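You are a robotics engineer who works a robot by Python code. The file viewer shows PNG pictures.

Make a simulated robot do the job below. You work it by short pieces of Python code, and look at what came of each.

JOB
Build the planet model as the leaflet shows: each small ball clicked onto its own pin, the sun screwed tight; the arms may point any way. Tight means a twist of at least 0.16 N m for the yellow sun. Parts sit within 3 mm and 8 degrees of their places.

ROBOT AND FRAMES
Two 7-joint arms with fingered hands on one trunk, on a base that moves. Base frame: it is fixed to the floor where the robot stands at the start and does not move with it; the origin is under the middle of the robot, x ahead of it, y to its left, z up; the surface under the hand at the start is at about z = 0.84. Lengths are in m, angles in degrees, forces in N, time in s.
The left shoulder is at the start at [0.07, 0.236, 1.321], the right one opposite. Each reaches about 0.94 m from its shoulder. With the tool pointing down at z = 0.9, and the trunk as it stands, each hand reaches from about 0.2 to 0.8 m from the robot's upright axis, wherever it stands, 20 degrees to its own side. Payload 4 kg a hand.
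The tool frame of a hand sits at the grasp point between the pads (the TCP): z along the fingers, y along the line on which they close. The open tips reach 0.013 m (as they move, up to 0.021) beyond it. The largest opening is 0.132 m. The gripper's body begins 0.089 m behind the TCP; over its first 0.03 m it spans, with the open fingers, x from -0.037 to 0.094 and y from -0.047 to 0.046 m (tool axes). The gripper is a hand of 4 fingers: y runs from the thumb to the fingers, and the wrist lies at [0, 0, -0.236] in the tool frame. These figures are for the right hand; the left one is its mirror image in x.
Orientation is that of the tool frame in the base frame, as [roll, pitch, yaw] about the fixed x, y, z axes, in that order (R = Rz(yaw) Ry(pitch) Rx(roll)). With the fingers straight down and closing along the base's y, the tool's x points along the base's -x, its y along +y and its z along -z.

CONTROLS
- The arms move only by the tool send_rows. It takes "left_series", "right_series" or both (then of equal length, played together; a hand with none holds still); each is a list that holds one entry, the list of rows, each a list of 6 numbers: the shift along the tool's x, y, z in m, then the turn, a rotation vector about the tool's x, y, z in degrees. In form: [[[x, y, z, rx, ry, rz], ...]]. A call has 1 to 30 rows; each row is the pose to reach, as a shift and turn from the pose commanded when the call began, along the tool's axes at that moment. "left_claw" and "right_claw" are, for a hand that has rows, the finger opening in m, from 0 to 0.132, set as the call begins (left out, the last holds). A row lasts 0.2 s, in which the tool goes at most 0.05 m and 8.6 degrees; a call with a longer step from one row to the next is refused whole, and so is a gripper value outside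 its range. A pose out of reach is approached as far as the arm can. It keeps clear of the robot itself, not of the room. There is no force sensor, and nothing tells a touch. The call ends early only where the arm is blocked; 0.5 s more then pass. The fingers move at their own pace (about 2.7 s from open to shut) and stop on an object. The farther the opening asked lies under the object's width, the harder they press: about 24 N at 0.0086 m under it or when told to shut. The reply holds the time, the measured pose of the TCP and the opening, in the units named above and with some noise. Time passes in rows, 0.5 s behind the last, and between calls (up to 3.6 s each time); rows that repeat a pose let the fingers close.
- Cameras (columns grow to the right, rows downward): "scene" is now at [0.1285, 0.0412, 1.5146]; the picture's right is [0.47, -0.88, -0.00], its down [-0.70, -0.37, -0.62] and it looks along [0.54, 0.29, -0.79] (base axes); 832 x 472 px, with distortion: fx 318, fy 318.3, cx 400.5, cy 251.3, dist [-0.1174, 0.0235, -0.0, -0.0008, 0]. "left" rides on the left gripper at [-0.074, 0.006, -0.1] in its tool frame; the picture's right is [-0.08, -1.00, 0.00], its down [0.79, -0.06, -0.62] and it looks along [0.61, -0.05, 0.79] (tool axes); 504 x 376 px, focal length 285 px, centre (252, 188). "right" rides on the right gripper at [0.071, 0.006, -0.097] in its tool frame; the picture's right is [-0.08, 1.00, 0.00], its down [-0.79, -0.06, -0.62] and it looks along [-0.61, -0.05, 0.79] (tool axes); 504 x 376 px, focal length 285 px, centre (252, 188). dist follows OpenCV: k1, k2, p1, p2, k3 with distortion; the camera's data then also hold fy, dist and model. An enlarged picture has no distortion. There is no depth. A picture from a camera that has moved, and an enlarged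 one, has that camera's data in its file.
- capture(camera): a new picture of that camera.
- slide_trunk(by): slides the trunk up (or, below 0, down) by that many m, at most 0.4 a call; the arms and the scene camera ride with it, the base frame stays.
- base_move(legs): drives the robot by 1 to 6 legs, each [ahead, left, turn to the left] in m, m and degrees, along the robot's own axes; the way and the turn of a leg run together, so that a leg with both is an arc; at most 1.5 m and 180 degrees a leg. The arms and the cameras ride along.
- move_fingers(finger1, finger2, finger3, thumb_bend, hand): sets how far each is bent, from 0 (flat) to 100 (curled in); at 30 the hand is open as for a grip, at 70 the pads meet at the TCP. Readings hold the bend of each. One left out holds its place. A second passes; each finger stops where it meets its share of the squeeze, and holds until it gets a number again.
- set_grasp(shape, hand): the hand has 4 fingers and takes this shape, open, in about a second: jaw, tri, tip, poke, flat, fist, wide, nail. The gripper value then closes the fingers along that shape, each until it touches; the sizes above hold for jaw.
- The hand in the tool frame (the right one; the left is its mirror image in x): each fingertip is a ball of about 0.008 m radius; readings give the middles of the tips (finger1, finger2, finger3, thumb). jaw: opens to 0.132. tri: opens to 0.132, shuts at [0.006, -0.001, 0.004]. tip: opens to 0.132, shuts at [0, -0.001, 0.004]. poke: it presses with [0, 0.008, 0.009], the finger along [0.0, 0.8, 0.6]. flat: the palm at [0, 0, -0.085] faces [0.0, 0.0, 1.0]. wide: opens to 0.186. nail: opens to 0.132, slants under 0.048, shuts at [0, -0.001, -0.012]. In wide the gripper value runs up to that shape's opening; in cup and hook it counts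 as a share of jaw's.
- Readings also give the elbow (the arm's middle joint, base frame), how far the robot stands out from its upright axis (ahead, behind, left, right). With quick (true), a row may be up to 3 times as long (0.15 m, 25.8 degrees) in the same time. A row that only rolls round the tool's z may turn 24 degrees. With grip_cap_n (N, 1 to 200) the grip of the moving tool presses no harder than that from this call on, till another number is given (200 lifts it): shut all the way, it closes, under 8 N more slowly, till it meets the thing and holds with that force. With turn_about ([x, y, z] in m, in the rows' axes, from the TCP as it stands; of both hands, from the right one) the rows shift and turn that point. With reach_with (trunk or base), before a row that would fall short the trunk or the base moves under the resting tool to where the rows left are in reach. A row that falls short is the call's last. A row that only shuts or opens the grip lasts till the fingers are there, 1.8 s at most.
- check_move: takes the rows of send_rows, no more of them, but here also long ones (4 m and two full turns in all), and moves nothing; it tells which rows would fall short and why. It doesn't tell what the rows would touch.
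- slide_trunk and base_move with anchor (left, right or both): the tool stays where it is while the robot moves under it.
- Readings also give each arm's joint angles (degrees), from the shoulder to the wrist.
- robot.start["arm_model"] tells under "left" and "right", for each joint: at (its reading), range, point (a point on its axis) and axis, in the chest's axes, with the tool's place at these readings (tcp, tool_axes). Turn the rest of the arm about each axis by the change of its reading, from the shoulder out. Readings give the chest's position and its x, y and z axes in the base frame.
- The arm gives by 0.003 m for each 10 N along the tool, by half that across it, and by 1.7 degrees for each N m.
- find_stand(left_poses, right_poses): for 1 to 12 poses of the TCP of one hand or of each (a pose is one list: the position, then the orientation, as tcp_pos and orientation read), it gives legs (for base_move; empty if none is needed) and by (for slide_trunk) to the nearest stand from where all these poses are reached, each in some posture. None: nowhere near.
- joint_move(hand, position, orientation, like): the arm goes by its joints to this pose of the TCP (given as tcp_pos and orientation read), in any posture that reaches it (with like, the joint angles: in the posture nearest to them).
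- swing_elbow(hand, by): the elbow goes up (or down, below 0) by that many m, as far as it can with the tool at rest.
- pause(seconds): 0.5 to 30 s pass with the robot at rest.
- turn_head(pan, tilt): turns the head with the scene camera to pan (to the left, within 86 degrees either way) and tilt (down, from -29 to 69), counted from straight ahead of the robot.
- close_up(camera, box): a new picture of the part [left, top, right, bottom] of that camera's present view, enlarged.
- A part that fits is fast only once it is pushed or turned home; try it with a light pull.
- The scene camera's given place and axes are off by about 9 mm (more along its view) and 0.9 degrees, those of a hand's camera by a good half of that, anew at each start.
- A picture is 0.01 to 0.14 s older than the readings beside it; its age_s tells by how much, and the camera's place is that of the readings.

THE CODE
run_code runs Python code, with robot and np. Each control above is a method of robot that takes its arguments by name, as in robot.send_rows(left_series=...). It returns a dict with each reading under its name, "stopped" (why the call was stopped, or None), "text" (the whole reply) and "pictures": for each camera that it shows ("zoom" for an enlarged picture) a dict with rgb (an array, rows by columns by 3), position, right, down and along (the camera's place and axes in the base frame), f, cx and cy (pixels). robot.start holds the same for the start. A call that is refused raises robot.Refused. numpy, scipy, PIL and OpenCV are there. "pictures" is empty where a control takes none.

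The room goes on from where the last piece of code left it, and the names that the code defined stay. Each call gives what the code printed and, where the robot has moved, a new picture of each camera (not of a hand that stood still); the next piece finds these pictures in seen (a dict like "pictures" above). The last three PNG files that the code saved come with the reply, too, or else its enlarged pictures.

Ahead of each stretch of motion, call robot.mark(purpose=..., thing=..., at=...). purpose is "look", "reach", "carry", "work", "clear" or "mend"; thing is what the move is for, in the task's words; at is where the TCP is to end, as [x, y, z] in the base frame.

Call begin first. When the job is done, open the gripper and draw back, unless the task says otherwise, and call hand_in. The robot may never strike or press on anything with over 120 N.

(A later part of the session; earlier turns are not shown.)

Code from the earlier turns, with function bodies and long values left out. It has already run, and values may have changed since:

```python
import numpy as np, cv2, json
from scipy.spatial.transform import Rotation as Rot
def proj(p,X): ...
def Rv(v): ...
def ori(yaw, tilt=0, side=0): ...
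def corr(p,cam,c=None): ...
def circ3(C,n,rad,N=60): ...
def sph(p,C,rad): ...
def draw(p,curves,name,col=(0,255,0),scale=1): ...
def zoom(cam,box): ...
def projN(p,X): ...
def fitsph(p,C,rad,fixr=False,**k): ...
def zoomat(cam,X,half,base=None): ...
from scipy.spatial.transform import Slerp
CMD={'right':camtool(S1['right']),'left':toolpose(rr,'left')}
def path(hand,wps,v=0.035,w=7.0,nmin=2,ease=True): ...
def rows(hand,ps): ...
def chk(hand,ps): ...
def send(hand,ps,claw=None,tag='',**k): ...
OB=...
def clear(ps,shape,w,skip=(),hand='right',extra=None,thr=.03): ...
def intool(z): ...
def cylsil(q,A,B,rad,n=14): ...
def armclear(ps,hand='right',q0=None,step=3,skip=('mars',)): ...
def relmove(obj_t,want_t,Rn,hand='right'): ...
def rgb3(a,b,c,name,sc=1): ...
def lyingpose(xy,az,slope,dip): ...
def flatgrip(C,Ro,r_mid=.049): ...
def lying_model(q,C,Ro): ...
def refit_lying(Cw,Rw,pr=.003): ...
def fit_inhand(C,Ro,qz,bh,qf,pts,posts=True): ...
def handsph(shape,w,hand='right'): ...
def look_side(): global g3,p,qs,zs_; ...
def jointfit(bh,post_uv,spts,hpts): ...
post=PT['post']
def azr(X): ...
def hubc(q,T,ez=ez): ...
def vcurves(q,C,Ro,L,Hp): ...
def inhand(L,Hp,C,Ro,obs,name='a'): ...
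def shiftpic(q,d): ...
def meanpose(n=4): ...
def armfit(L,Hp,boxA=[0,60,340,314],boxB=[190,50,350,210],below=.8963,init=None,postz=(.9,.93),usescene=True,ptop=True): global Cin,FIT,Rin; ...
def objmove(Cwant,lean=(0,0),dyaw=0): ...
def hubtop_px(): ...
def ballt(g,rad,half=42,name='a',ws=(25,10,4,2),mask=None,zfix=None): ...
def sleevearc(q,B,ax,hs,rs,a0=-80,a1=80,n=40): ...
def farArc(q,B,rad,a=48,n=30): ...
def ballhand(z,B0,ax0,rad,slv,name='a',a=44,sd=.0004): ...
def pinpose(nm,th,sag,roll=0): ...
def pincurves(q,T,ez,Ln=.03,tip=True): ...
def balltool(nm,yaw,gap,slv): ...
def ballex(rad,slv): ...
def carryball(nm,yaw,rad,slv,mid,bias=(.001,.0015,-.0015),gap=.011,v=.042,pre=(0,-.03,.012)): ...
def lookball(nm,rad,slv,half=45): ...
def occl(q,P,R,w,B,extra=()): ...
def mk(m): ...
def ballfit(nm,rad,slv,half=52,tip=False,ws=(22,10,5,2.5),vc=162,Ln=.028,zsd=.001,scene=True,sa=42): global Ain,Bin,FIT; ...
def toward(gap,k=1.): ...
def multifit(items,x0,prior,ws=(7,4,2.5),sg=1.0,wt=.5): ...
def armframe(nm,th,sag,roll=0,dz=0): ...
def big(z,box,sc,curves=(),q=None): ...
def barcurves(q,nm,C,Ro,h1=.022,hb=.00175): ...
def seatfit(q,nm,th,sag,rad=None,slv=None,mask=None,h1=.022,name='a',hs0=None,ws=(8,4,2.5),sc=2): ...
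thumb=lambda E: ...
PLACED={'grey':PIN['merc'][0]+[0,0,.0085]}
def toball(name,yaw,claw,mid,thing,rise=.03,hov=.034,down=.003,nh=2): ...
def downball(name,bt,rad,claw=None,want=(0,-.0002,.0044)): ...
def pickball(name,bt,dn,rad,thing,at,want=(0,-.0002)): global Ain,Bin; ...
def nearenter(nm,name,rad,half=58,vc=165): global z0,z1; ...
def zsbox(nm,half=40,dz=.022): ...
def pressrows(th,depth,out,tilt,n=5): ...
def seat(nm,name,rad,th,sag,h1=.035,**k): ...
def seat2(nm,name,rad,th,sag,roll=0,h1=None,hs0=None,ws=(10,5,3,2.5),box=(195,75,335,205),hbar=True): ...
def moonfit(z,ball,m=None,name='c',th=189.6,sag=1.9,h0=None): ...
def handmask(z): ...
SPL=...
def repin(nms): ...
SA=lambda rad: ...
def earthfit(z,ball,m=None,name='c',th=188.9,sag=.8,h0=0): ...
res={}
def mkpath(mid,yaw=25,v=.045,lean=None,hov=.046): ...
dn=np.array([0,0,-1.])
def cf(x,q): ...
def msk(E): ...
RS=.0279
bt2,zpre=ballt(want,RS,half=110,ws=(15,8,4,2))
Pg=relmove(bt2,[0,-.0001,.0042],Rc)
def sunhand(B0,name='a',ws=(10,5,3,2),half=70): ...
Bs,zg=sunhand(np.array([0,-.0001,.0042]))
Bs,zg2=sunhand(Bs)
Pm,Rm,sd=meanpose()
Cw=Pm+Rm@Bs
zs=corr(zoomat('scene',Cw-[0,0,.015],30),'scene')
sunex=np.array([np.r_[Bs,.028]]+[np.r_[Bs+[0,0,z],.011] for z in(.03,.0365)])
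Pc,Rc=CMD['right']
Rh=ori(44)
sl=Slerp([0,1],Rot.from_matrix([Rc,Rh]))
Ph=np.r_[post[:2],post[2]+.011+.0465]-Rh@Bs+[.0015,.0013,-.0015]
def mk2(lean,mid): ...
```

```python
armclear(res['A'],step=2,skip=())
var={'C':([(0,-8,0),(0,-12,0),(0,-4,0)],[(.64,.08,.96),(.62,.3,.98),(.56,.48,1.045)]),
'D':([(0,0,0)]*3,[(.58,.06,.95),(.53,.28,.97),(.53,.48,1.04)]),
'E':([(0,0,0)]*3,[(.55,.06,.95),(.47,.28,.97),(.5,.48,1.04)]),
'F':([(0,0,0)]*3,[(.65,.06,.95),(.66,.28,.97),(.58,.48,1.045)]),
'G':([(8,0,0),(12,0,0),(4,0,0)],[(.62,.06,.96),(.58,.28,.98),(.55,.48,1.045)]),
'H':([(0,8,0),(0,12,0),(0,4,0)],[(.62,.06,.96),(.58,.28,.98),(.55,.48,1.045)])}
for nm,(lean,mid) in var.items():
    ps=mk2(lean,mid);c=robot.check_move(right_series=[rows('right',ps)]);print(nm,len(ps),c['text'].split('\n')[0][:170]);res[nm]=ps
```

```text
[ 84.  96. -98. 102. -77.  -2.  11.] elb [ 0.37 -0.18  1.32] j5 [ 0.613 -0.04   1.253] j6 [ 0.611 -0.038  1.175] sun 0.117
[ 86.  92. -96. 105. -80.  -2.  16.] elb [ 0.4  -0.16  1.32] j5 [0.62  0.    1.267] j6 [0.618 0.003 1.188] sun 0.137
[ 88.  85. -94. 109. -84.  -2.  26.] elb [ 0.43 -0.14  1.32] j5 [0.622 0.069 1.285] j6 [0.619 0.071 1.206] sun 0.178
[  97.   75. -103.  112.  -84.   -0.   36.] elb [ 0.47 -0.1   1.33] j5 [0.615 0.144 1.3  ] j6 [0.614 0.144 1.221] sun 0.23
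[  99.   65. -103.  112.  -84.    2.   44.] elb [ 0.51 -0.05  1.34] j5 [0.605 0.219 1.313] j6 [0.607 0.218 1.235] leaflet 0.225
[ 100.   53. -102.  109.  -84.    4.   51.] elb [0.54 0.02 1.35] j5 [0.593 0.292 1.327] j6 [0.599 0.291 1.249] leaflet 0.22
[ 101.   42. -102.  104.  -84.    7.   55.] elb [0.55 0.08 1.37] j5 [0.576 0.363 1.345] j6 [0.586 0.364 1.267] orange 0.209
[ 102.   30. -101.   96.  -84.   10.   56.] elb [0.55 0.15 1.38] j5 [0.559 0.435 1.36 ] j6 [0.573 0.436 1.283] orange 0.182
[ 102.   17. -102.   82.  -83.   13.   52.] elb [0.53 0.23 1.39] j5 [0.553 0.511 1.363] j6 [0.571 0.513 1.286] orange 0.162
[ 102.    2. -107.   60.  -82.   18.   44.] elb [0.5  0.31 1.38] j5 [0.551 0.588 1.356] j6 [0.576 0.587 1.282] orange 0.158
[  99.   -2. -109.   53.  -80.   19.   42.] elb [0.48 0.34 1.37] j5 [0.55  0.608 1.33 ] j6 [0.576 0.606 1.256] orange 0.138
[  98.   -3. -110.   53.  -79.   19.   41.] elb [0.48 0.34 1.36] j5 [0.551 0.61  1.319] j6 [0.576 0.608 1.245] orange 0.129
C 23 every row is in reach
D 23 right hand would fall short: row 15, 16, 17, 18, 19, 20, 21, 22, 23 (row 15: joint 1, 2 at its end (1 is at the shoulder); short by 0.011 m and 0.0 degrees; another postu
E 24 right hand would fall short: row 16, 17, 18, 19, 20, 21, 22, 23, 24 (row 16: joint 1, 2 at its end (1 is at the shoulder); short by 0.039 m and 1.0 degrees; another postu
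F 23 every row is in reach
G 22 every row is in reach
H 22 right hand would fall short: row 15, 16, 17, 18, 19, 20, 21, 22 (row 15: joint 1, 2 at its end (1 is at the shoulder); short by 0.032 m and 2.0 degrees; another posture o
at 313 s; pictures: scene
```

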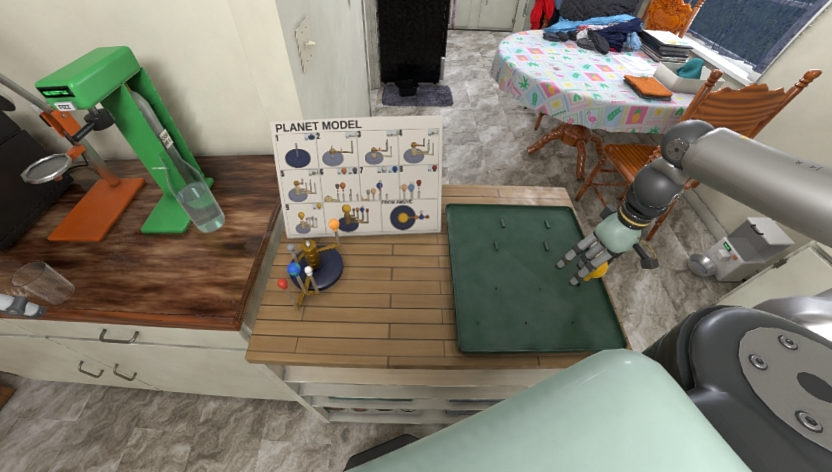

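```python
for nm in 'CF':
    ps=res[nm];print(nm);clear(ps,'tip',.048,skip=('sun',),extra=np.vstack([sunex,SPL]),thr=.07)
    Pe=Ph-[0,0,.025]
    c=chk('right',ps+[(Pe,Rh),(Pe,ori(-20)),(Pe,ori(-75))])
```

```text
C
clearances {'rim': (0.0684, 9.5, (-0.0, -0.0, 0.041)), 'orange': (0.0203, 18.0, (-0.0, -0.0, 0.041)), 'white': (0.0462, 17.0, (0.023, 0.077, 0.004)), 'blue': (0.0388, 17.5, (0.023, 0.077, 0.004)), 'earth': (0.0605, 17.0, (0.023, 0.077, 0.004)), 'grey': (0.0192, 22.0, (-0.0, -0.0, 0.004)), 'venus': (0.0394, 17.5, (-0.0, -0.0, 0.041)), 'red': (0.0599, 22.0, (0.023, 0.077, 0.004)), 'merc': (0.0261, 22.0, (-0.0, -0.0, 0.041)), 'post': (0.0082, 22.0, (-0.0, -0.0, 0.041))}
26 rows: every row is in reach
right fingertips at the last pose, as now bent (base frame): [[0.644, 0.649, 0.983], [0.605, 0.614, 0.982], [0.661, 0.605, 0.986], [0.542, 0.598, 0.982]]
F
clearances {'rim': (0.0603, 9.5, (-0.0, -0.0, 0.041)), 'orange': (0.0141, 17.5, (-0.0, -0.0, 0.041)), 'white': (0.054, 17.0, (0.023, 0.077, 0.004)), 'venus': (0.0346, 17.5, (-0.0, -0.0, 0.041)), 'grey': (0.0192, 22.0, (-0.0, -0.0, 0.004)), 'blue': (0.0449, 22.0, (0.023, 0.077, 0.004)), 'earth': (0.0609, 22.0, (-0.0, -0.0, 0.041)), 'merc': (0.0261, 22.0, (-0.0, -0.0, 0.041)), 'red': (0.0599, 22.0, (0.023, 0.077, 0.004)), 'post': (0.0082, 22.0, (-0.0, -0.0, 0.041))}
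26 rows: every row is in reach
right fingertips at the last pose, as now bent (base frame): [[0.644, 0.649, 0.983], [0.605, 0.614, 0.982], [0.661, 0.605, 0.986], [0.542, 0.598, 0.982]]
at 313 s; pictures: scene
```

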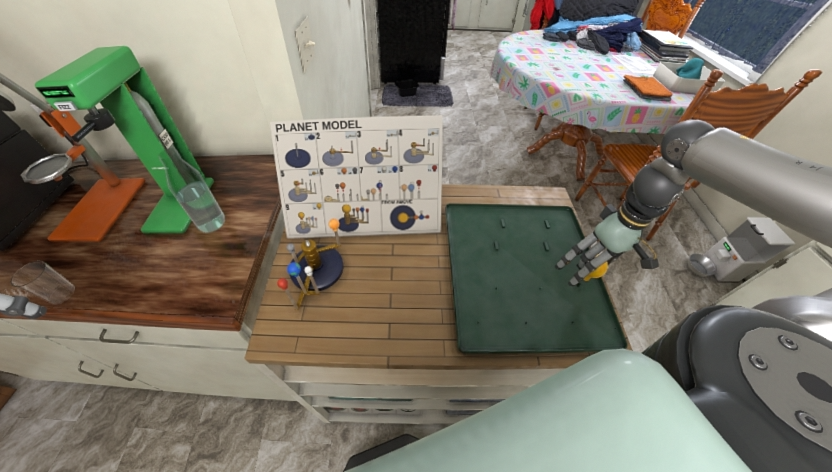

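```python
robot.mark(purpose='carry',thing='yellow sun',at=np.round(Ph,3).tolist())
r=send('right',res['C'],tag='carry sun')
Bs,zg3=sunhand(Bs)
Pm,Rm,sd=meanpose();Cw=Pm+Rm@Bs;print(Cw)
zs=corr(zoomat('scene',post+[0,0,.018],36),'scene')
draw(zs,[sph(zs,Cw,.0279),sleevearc(zs,Cw,dn,.0465,.011),circ3(post,-dn,.003),circ3(np.r_[post[:2],.9323],-dn,.017)]+cylsil(zs,post-[0,0,.016],post-[0,0,.001],.004),'c',scale=1.5)
print(r['text'])
```

```text
carry sun t 318.7 stopped None | cmd [0.5758 0.6077 1.0088] read-cmd mm [-0.8 -2.5  2.8] deg [ 0.28 -0.29 -0.3 ] w 0.047
   cam-cmd mm [-2.26 -1.4   1.87] deg [ 0.27 -0.33 -0.14]
   tips [[0.0227, 0.0785, 0.0043], [-0.0002, 0.0314, 0.0054], [-0.022, 0.0779, 0.0033], [-0.0004, -0.0333, 0.0044]] q [107.5, -1.8, -120.6, 62.5, -69.3, 29.2, 51.1]
sun in tool [-0.62 -0.51  4.75] (29, 60, 0.22)
[0.5746 0.6062 1.0061]
t: 318.7
left_tcp_pos: [0.2099, 0.913, 1.1596]
left_orientation: [-179.9, -0.2, -150.4]
left_gripper_width: 0.132
left_shape: jaw
left_bend: [30.0, 30.0, 30.0, 30.0]
left_fingertips: [[-0.0232, 0.0736, 0.0052], [-0.0006, 0.074, 0.0049], [0.0234, 0.0739, 0.0053], [0.0003, -0.0758, 0.0038]]
left_joint angles: [-15.9, 133.7, 12.8, 106.7, -67.7, 37.1, -144.4]
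left_elbow: [-0.0663, 0.8, 1.5272]
right_tcp_pos: [0.575, 0.6052, 1.0116]
right_orientation: [180.0, 0.4, -136.3]
right_gripper_width: 0.047
right_shape: tip
right_bend: [26.0, 56.0, 26.0, 56.0]
right_fingertips: [[0.0227, 0.0785, 0.0043], [-0.0002, 0.0314, 0.0054], [-0.022, 0.0779, 0.0033], [-0.0004, -0.0333, 0.0044]]
right_joint angles: [107.5, -1.8, -120.6, 62.5, -69.3, 29.2, 51.1]
right_elbow: [0.4785, 0.3275, 1.3878]
right joints allow a turn about the tool's z of: [130.0, -240.0]
trunk travel left (down, up): [-0.777, 0.163]
robot x, y, heading: [0.0291, 0.2976, 29.7]
stands out: [0.677, 0.288, 0.566, 0.301]
chest position: [0.0326, 0.3029, 1.2979]
chest axes: [[0.8682, 0.4961, -0.0037], [-0.4961, 0.8682, -0.0015], [0.0024, 0.0031, 1.0]]
head pan, tilt: [-22.1, 52.0]
at 319 s; pictures: scene, right, a.png, c.png
```

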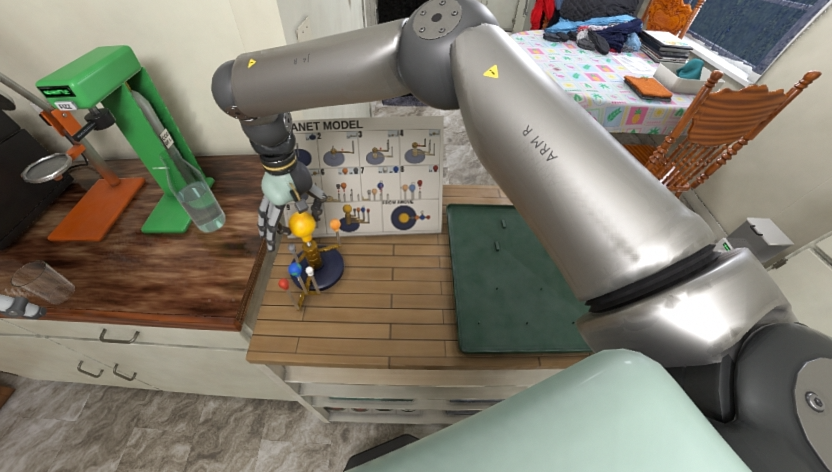

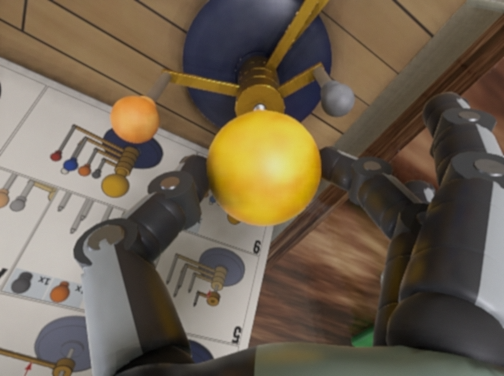

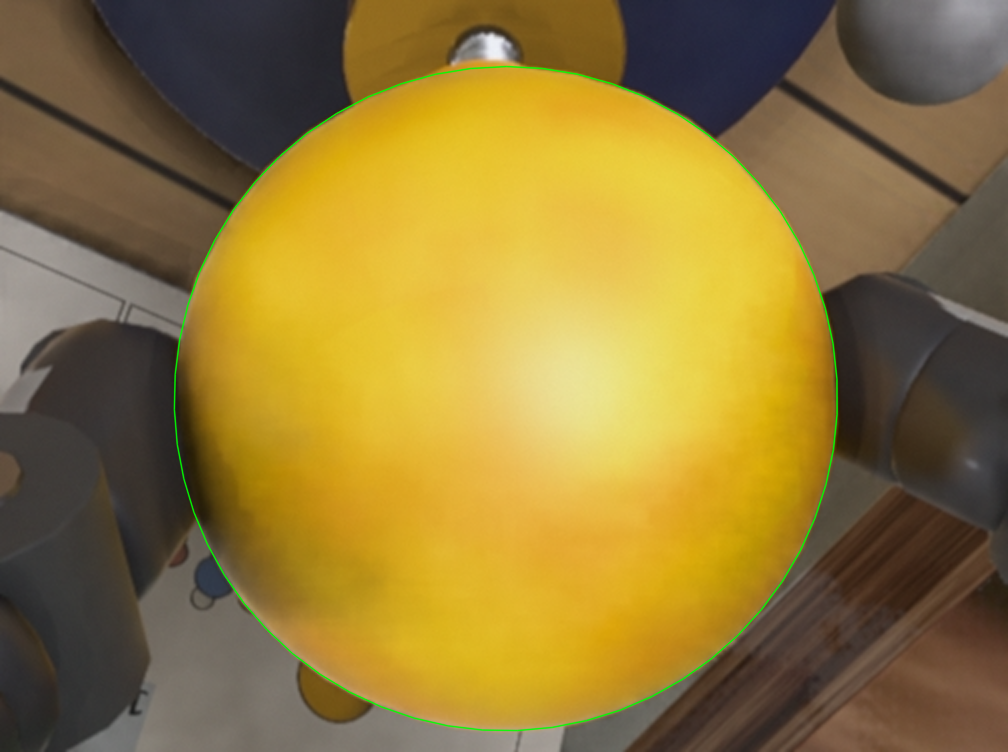

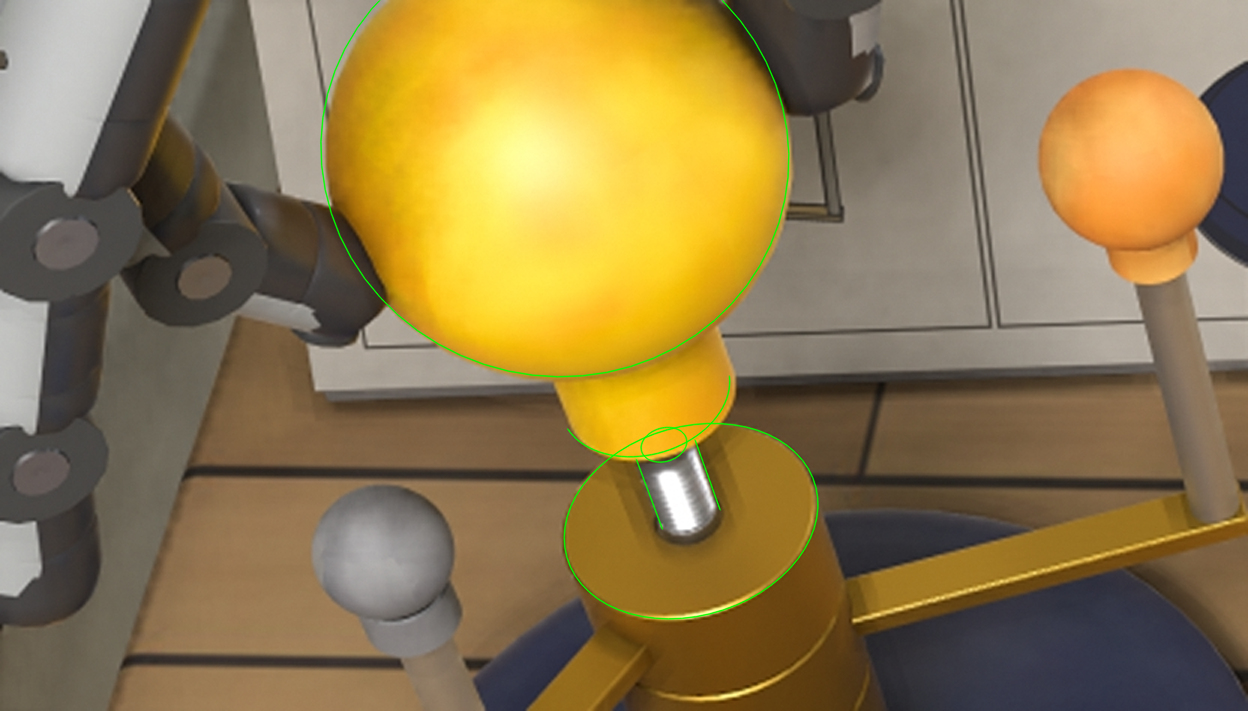

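```python
up=np.array([0,0,1.]);HUBT=np.r_[post[:2],.9323]
def sunfit(B0,A0=None,ws=(8,5,3,2.5),names='bc',showpost=True,sideL=.008):
    global SF
    A0=np.array([0,0,1.]) if A0 is None else A0
    Pm,Rm,sd=meanpose()
    zh=zoom('right',[180,50,346,174]);zsn=corr(zoomat('scene',post+[0,0,.012],34),'scene')
    qt=intool(zh)
    def un(x):
        P=Pm+x[:3];R=Rv(x[3:6])@Rm;B=B0+x[6:9];A=A0+np.r_[x[9:11],0];A/=np.linalg.norm(A);return P,R,B,A
    def qh(x):
        P,R,B,A=un(x);q=dict(qt);q['position']=P+R@np.array(qt['position'])
        for k in('right','down','along'): q[k]=R@np.array(qt[k])
        return q
    def qs(x):
        q=dict(zsn);q['position']=np.array(zsn['position'])+np.array(zsn['right'])*x[11]+np.array(zsn['down'])*x[12];return q
    def ch(x,q):
        P,R,B,A=un(x);C=P+R@B;s=np.array(sph(q,C,RS));uv=projN(q,s);c=proj(q,C);a=np.degrees(np.arctan2(-(uv[:,1]-c[1]),uv[:,0]-c[0]))%360
        return [s]
    def mh(E):
        q=qh(np.zeros(14));c=proj(q,Pm+Rm@B0);a=np.degrees(np.arctan2(-(E[:,1]-c[1]),E[:,0]-c[0]))%360
        return ((a>30)&(a<62))|((a>122)&(a<152))
    def ch2(x,q):
        return [sleevearc(q,HUBT,up,-.0003,.017+x[13],-95,95,40)]
    def cs(x,q):
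        P,R,B,A=un(x);C=P+R@B;ax=R@A
        return [sph(q,C,RS),sleevearc(q,C,ax,.0465,.01098,-85,85,30)]+cylsil(q,C+ax*(.0465-sideL),C+ax*.0455,.01098,8)
    def cs2(x,q):
        return [sleevearc(q,HUBT,up,-.0003,.017+x[13],-130,130,50)]+(cylsil(q,post-[0,0,.014],post-[0,0,.009],.004,6) if showpost else [])
    items=[(qh,ch,mh),(qh,ch2,None),(qs,cs,None),(qs,cs2,None)]
    x=multifit(items,np.zeros(14),lambda x:np.r_[x[:3]/.0008,x[3:6]/.002,x[6:9]/.00015,x[9:11]/.05,x[11:13]/.001,x[13]/.0003],ws=ws)
    P,R,B,A=un(x);C=P+R@B;ax=R@A;M=C+ax*.0465
    SF=dict(P=P,R=R,B=B,A=A,C=C,ax=ax,M=M,zh=zh,zs=zsn)
    print('tool-meas',np.round(x[:3]*1e3,2),'tool-cmd',np.round((P-CMD['right'][0])*1e3,2),'B',np.round(B*1e3,2),'A deg',np.degrees(A[:2]).round(2),'scene shift',np.round(x[11:13]*1e3,2),'hubR',round(17+x[13]*1e3,2))
    print('centre-post',np.round((C-post)*1e3,2),'MOUTH-post',np.round((M-post)*1e3,2),'axis tilt deg',np.degrees(ax[:2]).round(2))
    q=qh(x);draw(q,ch(x,q)+ch2(x,q)+[sleevearc(q,C,ax,.0465,.01098,-40,40,20)]+cylsil(q,post-[0,0,.016],post-[0,0,.009],.004,6),names[0],scale=2)
    q=qs(x);draw(q,cs(x,q)+cs2(x,q),names[1],scale=1.5)
sunfit(Bs)
```

```text
n 186 in1px 177 med 0.24
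tool-meas [-0.04 -0.76 -0.74] tool-cmd [-2.01 -2.39  1.32] B [-0.62 -0.48  4.77] A deg [ 0.72 -0.32] scene shift [0.43 0.16] hubR 17.03
centre-post [-0.24 -0.92 56.92] MOUTH-post [-0.2  -1.32 10.42] axis tilt deg [ 0.05 -0.5 ]
at 319 s; pictures: b.png, c.png
```

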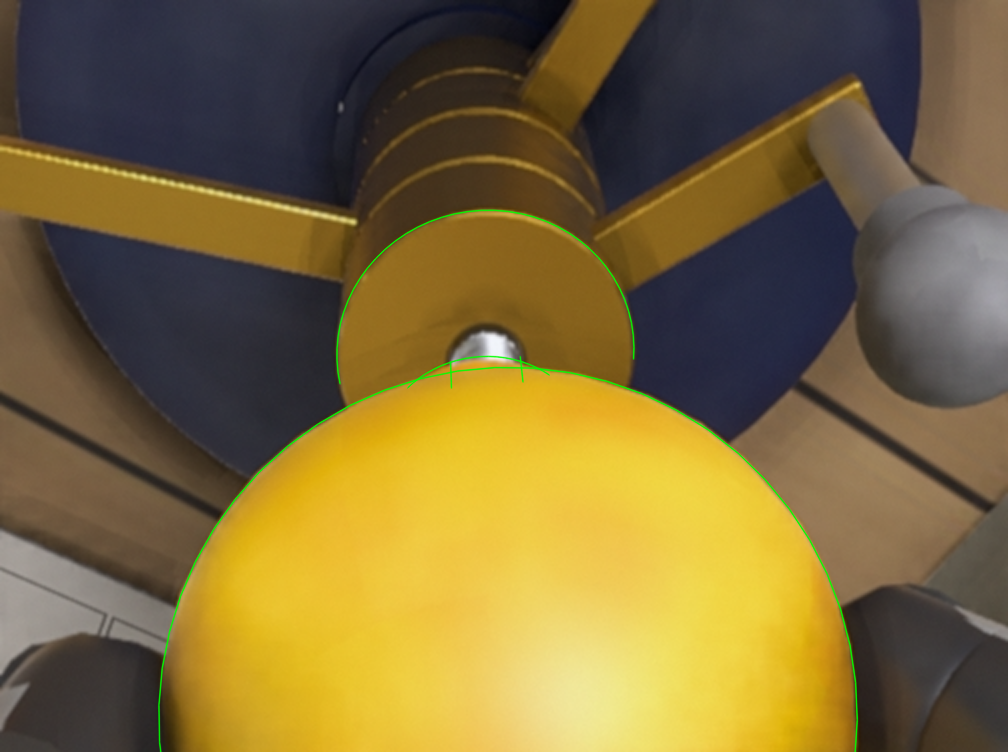

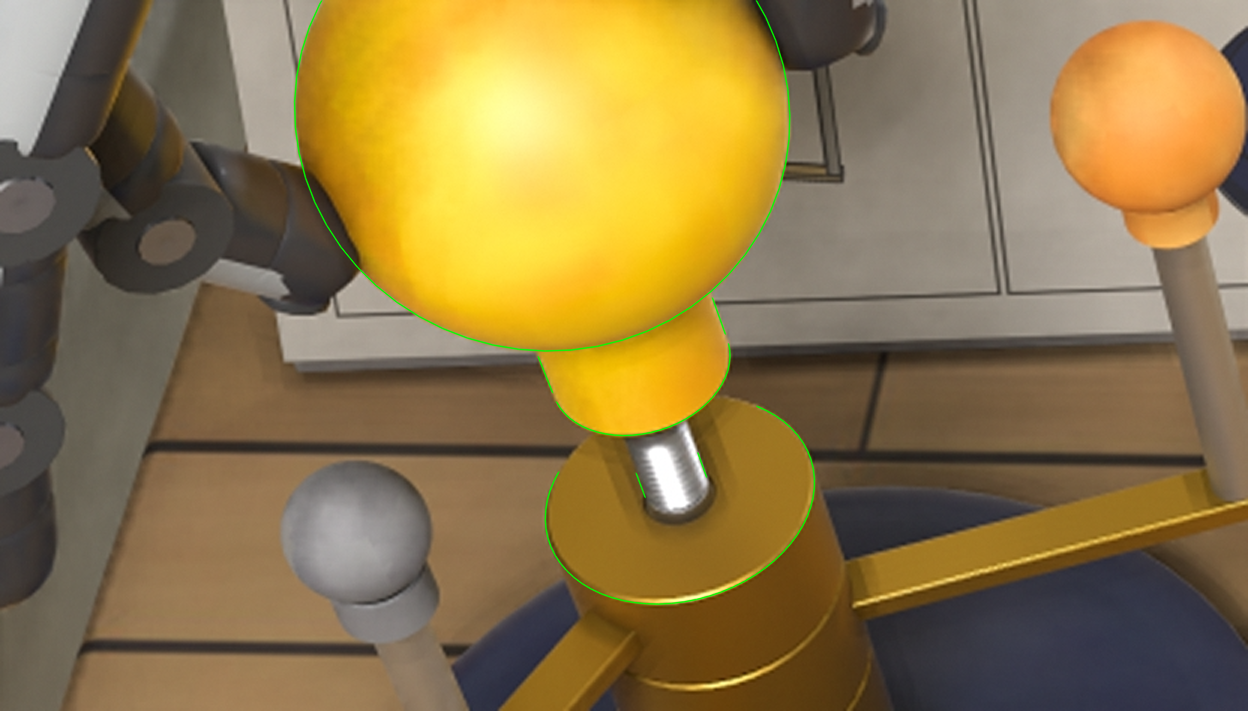

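```python
Pc,Rc=CMD['right'];Pn=Pc+np.array([0,.0008,-.0089])
r=send('right',[(Pn+[0,0,z],Rc) for z in(.0065,.003,0)],tag='near post')
Bs,_=sunhand(Bs);sunfit(Bs,SF['A'],showpost=False)
```

```text
near post t 319.5 stopped None | cmd [0.5758 0.6085 0.9999] read-cmd mm [-0.6 -1.7  3.5] deg [ 0.28 -0.29 -0.3 ] w 0.047
   cam-cmd mm [-1.19 -1.61  3.9 ] deg [ 0.2  -0.31 -0.14]
   tips [[0.0227, 0.0785, 0.0043], [-0.0002, 0.0314, 0.0054], [-0.022, 0.0779, 0.0033], [-0.0004, -0.0333, 0.0044]] q [106.5, -2.2, -121.0, 61.7, -68.8, 28.8, 51.0]
sun in tool [-0.63 -0.5   4.76] (31, 60, 0.24)
n 182 in1px 174 med 0.25
tool-meas [-0.16 -0.17 -1.65] tool-cmd [-1.22 -1.81  2.17] B [-0.6  -0.47  4.83] A deg [ 0.71 -0.33] scene shift [0.43 0.18] hubR 17.04
centre-post [ 0.52  0.45 48.81] MOUTH-post [0.58 0.03 2.32] axis tilt deg [ 0.07 -0.51]
at 320 s; pictures: scene, right, a.png, b.png, c.png
```

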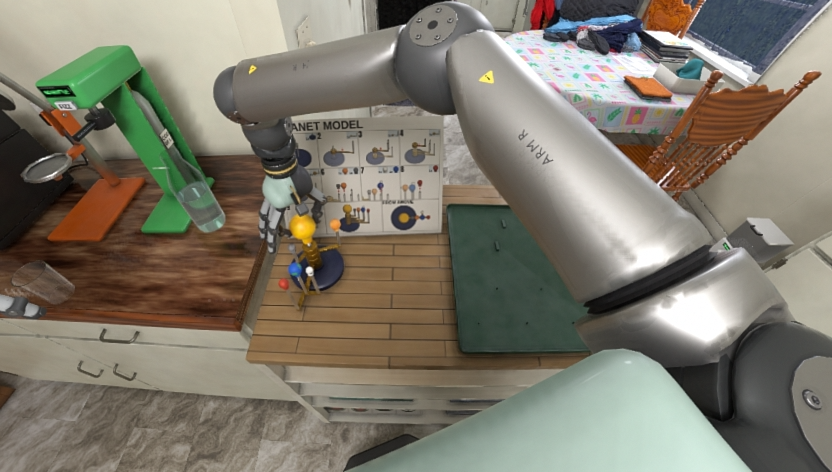

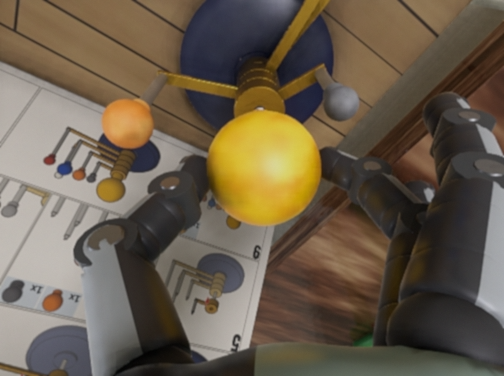

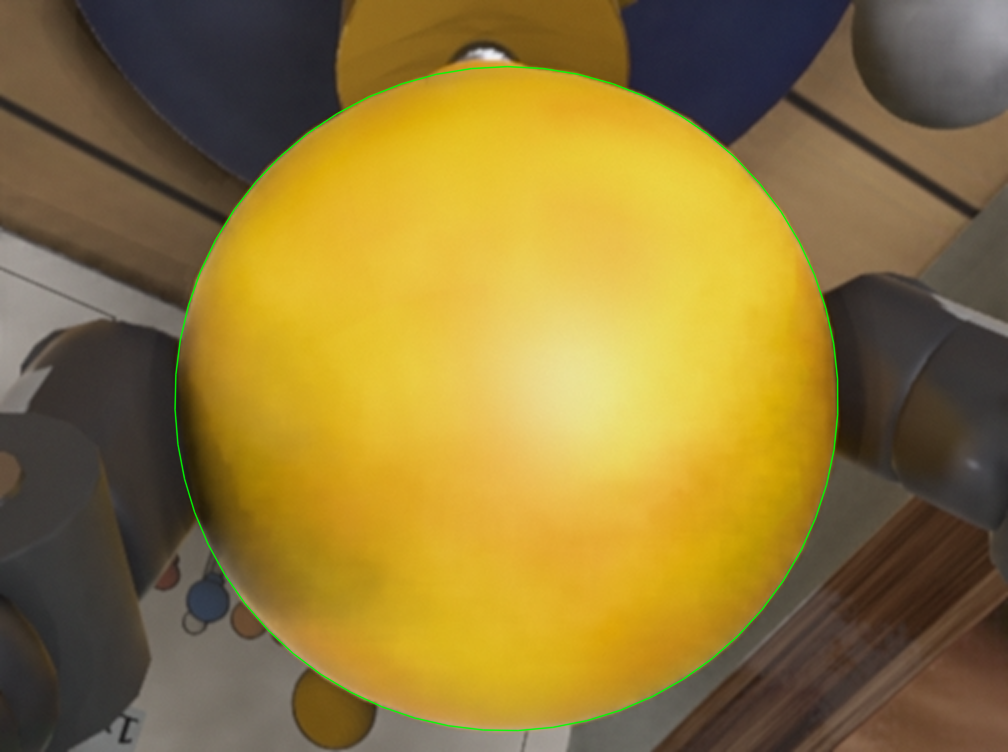

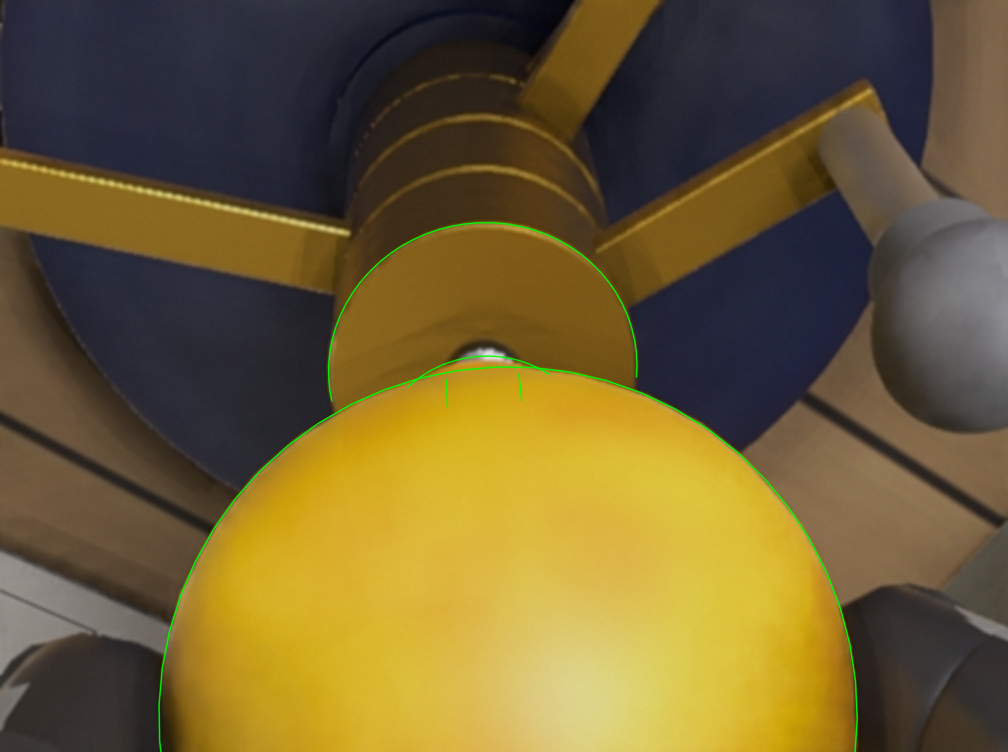

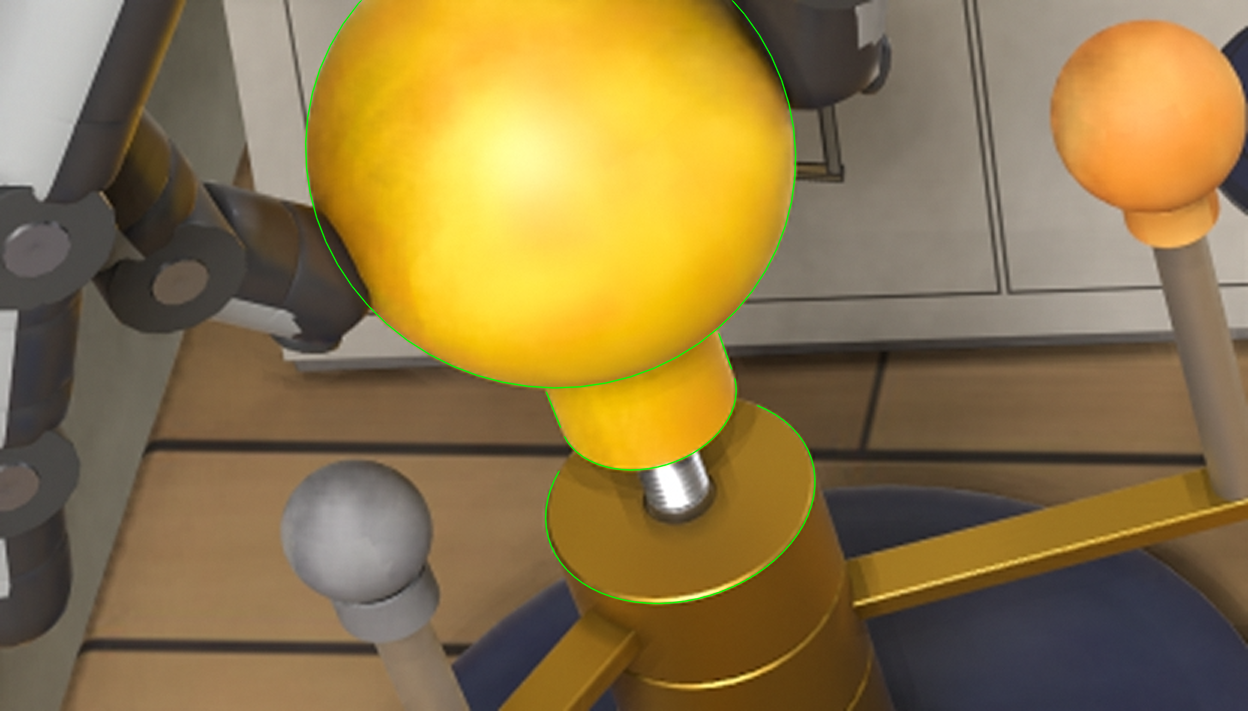

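```python
Pc,Rc=CMD['right'];Pn=Pc+np.array([-.0005,-.0002,-.0065])
robot.mark(purpose='work',thing='set the yellow sun on the post',at=np.round(Pn,3).tolist())
r=send('right',[(Pn+[0,0,z],Rc) for z in(.005,.0033,.0016,0)],tag='onto post')
Bs,_=sunhand(Bs);sunfit(Bs,SF['A'],showpost=False)
```

```text
onto post t 320.7 stopped None | cmd [0.5753 0.6083 0.9934] read-cmd mm [-1.  -0.7  2.5] deg [ 0.28 -0.29 -0.3 ] w 0.047
   cam-cmd mm [-1.09 -1.41  2.14] deg [ 0.27 -0.3  -0.17]
   tips [[0.0227, 0.0785, 0.0043], [-0.0002, 0.0314, 0.0054], [-0.022, 0.0779, 0.0033], [-0.0004, -0.0333, 0.0044]] q [105.8, -2.2, -121.0, 61.8, -68.4, 28.2, 51.2]
sun in tool [-0.61 -0.5   4.74] (30, 60, 0.2)
n 183 in1px 172 med 0.25
tool-meas [-0.01 -0.34 -0.99] tool-cmd [-1.08 -1.62  1.23] B [-0.61 -0.46  4.77] A deg [ 0.73 -0.32] scene shift [ 0.54 -0.13] hubR 17.06
centre-post [ 0.16  0.45 41.43] MOUTH-post [ 0.18  0.05 -5.07] axis tilt deg [ 0.03 -0.49]
at 321 s; pictures: scene, right, a.png, b.png, c.png
```

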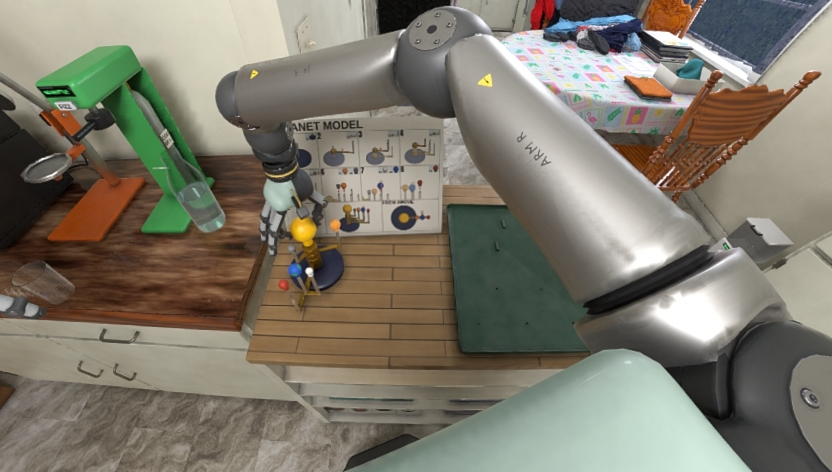

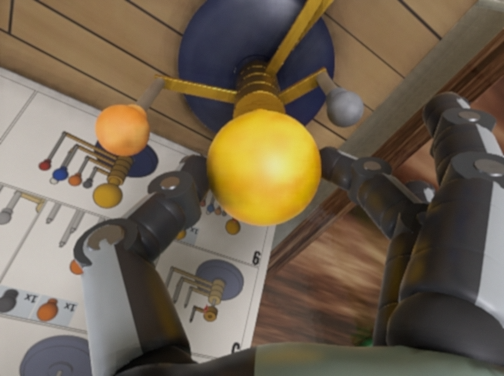

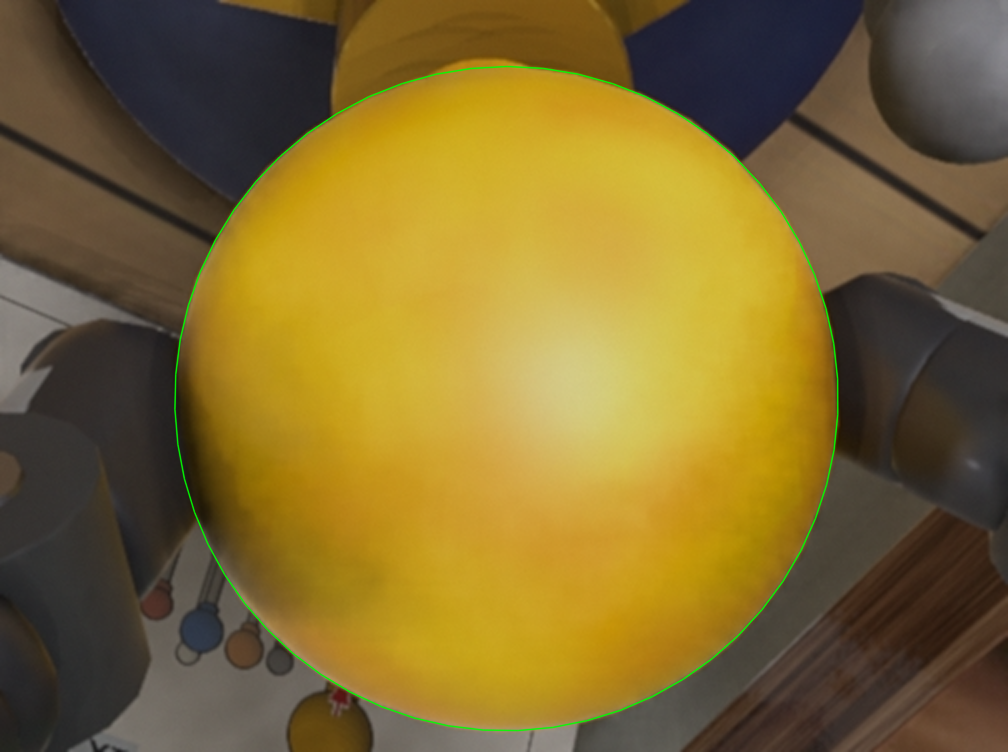

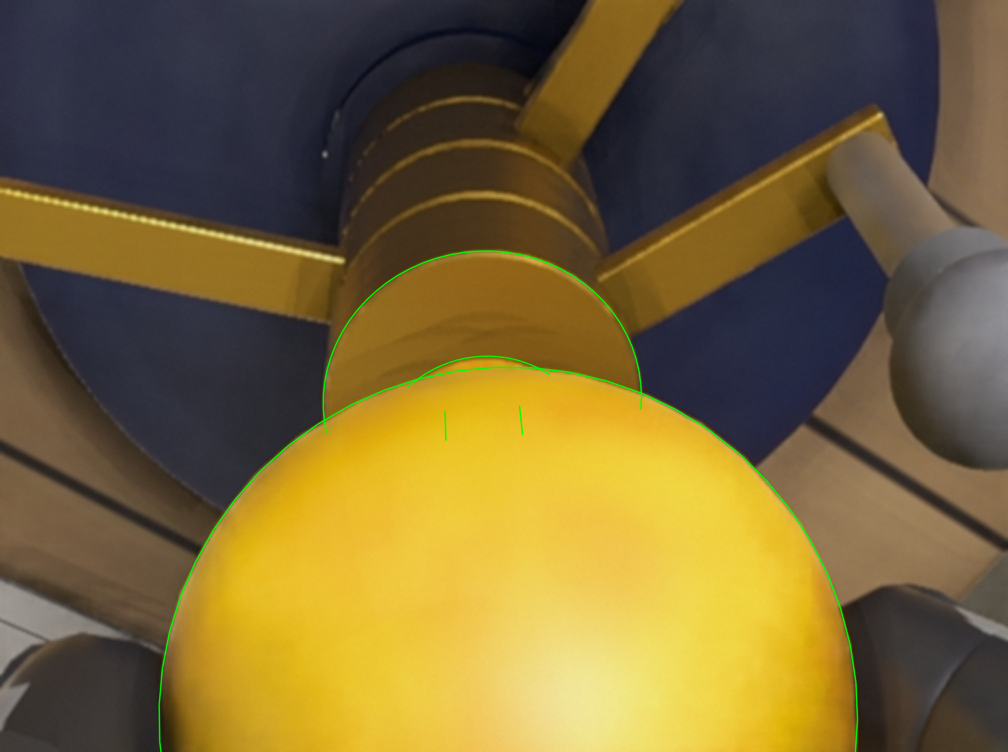

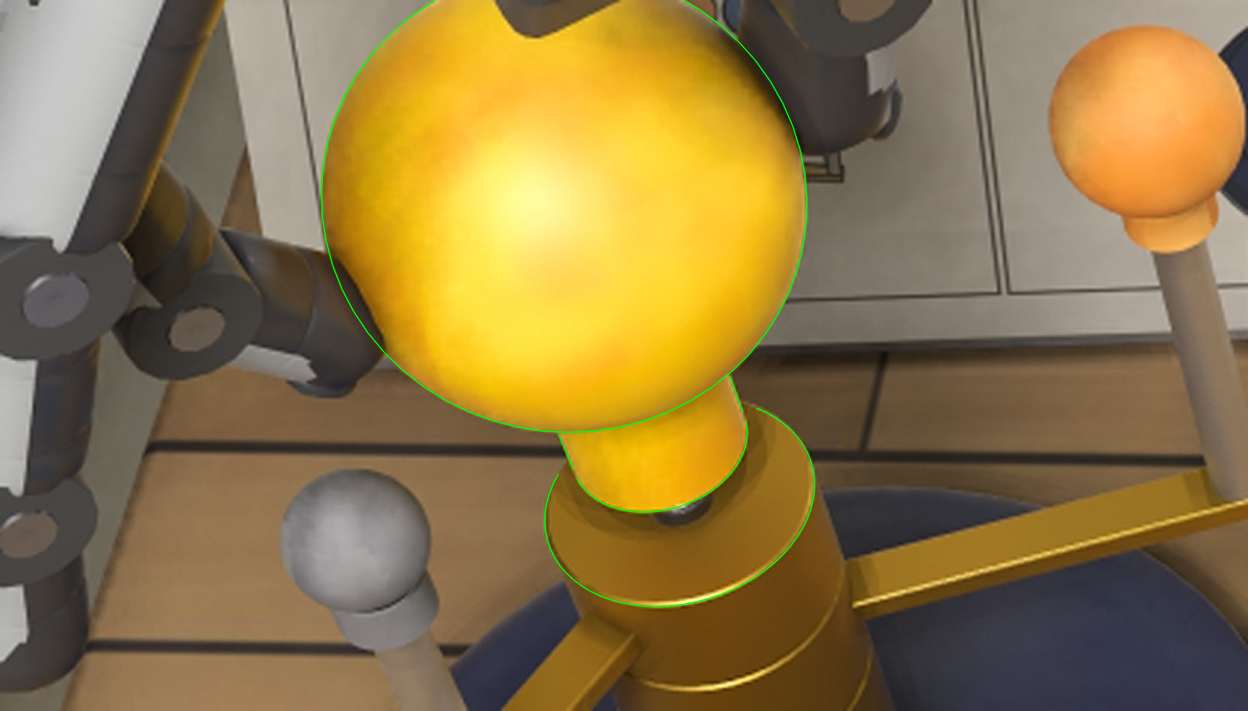

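```python
# update the small balls from the hand and scene pictures
p=corr(robot.capture(camera='right')['pictures']['right'],'right') if 0 else None
zh=zoom('right',[80,70,380,170]);qt=intool(zh);qh_=dict(qt);qh_['position']=SF['P']+SF['R']@np.array(qt['position'])
for k in('right','down','along'): qh_[k]=SF['R']@np.array(qt[k])
zsn=SF['zs']
for k,rad in(('grey',.00845),('orange',.012)):
    C0=PLACED[k];x=multifit([(lambda x:qh_,lambda x,q:[sph(q,C0+x,rad)],None),(lambda x:zsn,lambda x,q:[sph(q,C0+x,rad)],None)],np.zeros(3),lambda x:x/.003,ws=(14,8,4,2.5))
    C=C0+x;d=C-post;print(k,C,'r',np.hypot(*d[:2]),'az',np.degrees(np.arctan2(d[1],d[0]))%360);OB[k]=(C[None],rad);PLACED[k]=C
draw(qh_,[sph(qh_,PLACED['grey'],.00845),sph(qh_,PLACED['orange'],.012)],'a',scale=2)
def tclear(yaw,zc,w):
    R=ori(yaw);P=np.r_[post[:2],zc]-R@Bs;S=np.vstack([handsph('tip',w,'right'),SPL]);C=S[:,:3]@R.T+P
    return {k:round(float((np.linalg.norm(C[:,None]-OB[k][0][None],axis=2)-S[:,3:4]-OB[k][1]).min())*1e3,1) for k in('grey','orange','blue','white','leaflet')}
for zc in(.985,.979):
  for w in(.048,.062):
    print('zc',zc,'w',w)
    for yaw in(50,44,40,35,29,0,-40,-60,-70,-76,-82): print('  ',yaw,tclear(yaw,zc,w))
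```

```text
n 111 in1px 88 med 0.44
grey [0.5313 0.622  0.9755] r 0.046231443851081126 az 160.27887750265776
n 112 in1px 97 med 0.5
orange [0.6034 0.5444 0.9822] r 0.06821015580110752 az 294.77697852446835
zc 0.985 w 0.048
   50 {'grey': 4.1, 'orange': 18.3, 'blue': 30.2, 'white': 62.6, 'leaflet': 129.4}
   44 {'grey': 6.7, 'orange': 15.9, 'blue': 38.6, 'white': 70.9, 'leaflet': 131.9}
   40 {'grey': 8.7, 'orange': 14.6, 'blue': 44.3, 'white': 76.3, 'leaflet': 133.7}
   35 {'grey': 11.2, 'orange': 13.4, 'blue': 51.2, 'white': 83.0, 'leaflet': 135.9}
   29 {'grey': 14.4, 'orange': 12.6, 'blue': 59.5, 'white': 90.5, 'leaflet': 138.8}
   0 {'grey': 30.1, 'orange': 19.0, 'blue': 75.7, 'white': 77.4, 'leaflet': 117.1}
   -40 {'grey': 29.1, 'orange': 40.9, 'blue': 52.1, 'white': 55.9, 'leaflet': 72.9}
   -60 {'grey': 18.2, 'orange': 52.0, 'blue': 42.2, 'white': 51.0, 'leaflet': 63.2}
   -70 {'grey': 12.6, 'orange': 53.2, 'blue': 39.4, 'white': 51.2, 'leaflet': 62.4}
   -76 {'grey': 9.4, 'orange': 50.0, 'blue': 38.6, 'white': 52.2, 'leaflet': 63.4}
   -82 {'grey': 6.4, 'orange': 46.7, 'blue': 38.4, 'white': 53.8, 'leaflet': 63.8}
zc 0.985 w 0.062
   50 {'grey': 1.4, 'orange': 14.1, 'blue': 30.2, 'white': 62.6, 'leaflet': 125.5}
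   44 {'grey': 5.1, 'orange': 11.1, 'blue': 38.6, 'white': 70.9, 'leaflet': 128.5}
   40 {'grey': 7.6, 'orange': 9.4, 'blue': 44.3, 'white': 76.3, 'leaflet': 130.6}
   35 {'grey': 10.8, 'orange': 7.7, 'blue': 51.2, 'white': 83.0, 'leaflet': 133.3}
   29 {'grey': 14.7, 'orange': 6.5, 'blue': 59.5, 'white': 90.5, 'leaflet': 136.8}
   0 {'grey': 33.0, 'orange': 14.9, 'blue': 77.2, 'white': 76.9, 'leaflet': 117.1}
   -40 {'grey': 32.0, 'orange': 41.7, 'blue': 49.8, 'white': 52.0, 'leaflet': 72.9}
   -60 {'grey': 19.4, 'orange': 54.9, 'blue': 38.0, 'white': 45.9, 'leaflet': 63.2}
   -70 {'grey': 12.9, 'orange': 56.0, 'blue': 34.5, 'white': 46.1, 'leaflet': 62.4}
   -76 {'grey': 9.0, 'orange': 52.3, 'blue': 33.5, 'white': 47.3, 'leaflet': 63.4}
   -82 {'grey': 5.1, 'orange': 48.4, 'blue': 33.3, 'white': 49.3, 'leaflet': 63.8}
zc 0.979 w 0.048
   50 {'grey': 2.2, 'orange': 16.5, 'blue': 30.0, 'white': 62.1, 'leaflet': 126.6}
   44 {'grey': 5.1, 'orange': 13.8, 'blue': 38.5, 'white': 70.2, 'leaflet': 129.1}
   40 {'grey': 7.2, 'orange': 12.3, 'blue': 43.8, 'white': 75.5, 'leaflet': 130.8}
   35 {'grey': 9.9, 'orange': 10.8, 'blue': 50.5, 'white': 81.9, 'leaflet': 133.1}
   29 {'grey': 13.2, 'orange': 9.9, 'blue': 58.5, 'white': 89.1, 'leaflet': 135.9}
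   0 {'grey': 29.3, 'orange': 17.2, 'blue': 75.5, 'white': 77.0, 'leaflet': 114.2}
   -40 {'grey': 28.1, 'orange': 40.8, 'blue': 50.1, 'white': 53.6, 'leaflet': 70.1}
   -60 {'grey': 16.9, 'orange': 52.0, 'blue': 40.0, 'white': 48.5, 'leaflet': 60.4}
   -70 {'grey': 11.2, 'orange': 53.2, 'blue': 37.1, 'white': 48.7, 'leaflet': 59.5}
   -76 {'grey': 7.8, 'orange': 50.0, 'blue': 36.1, 'white': 49.7, 'leaflet': 60.5}
   -82 {'grey': 4.5, 'orange': 46.7, 'blue': 36.0, 'white': 51.4, 'leaflet': 60.9}
zc 0.979 w 0.062
   50 {'grey': -0.7, 'orange': 13.0, 'blue': 30.0, 'white': 62.1, 'leaflet': 122.6}
   44 {'grey': 3.3, 'orange': 9.6, 'blue': 38.5, 'white': 70.2, 'leaflet': 125.6}
   40 {'grey': 6.0, 'orange': 7.8, 'blue': 43.8, 'white': 75.5, 'leaflet': 127.7}
   35 {'grey': 9.4, 'orange': 5.9, 'blue': 50.5, 'white': 81.9, 'leaflet': 130.5}
   29 {'grey': 13.5, 'orange': 4.7, 'blue': 58.5, 'white': 89.1, 'leaflet': 134.0}
   0 {'grey': 32.3, 'orange': 13.7, 'blue': 77.0, 'white': 76.5, 'leaflet': 114.2}
   -40 {'grey': 31.2, 'orange': 41.7, 'blue': 47.8, 'white': 49.5, 'leaflet': 70.1}
   -60 {'grey': 18.3, 'orange': 54.8, 'blue': 35.6, 'white': 43.2, 'leaflet': 60.4}
   -70 {'grey': 11.5, 'orange': 56.1, 'blue': 32.0, 'white': 43.4, 'leaflet': 59.5}
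   -76 {'grey': 7.3, 'orange': 52.3, 'blue': 30.9, 'white': 44.7, 'leaflet': 60.5}
   -82 {'grey': 3.2, 'orange': 48.4, 'blue': 30.7, 'white': 46.7, 'leaflet': 60.9}
at 321 s; pictures: a.png
```

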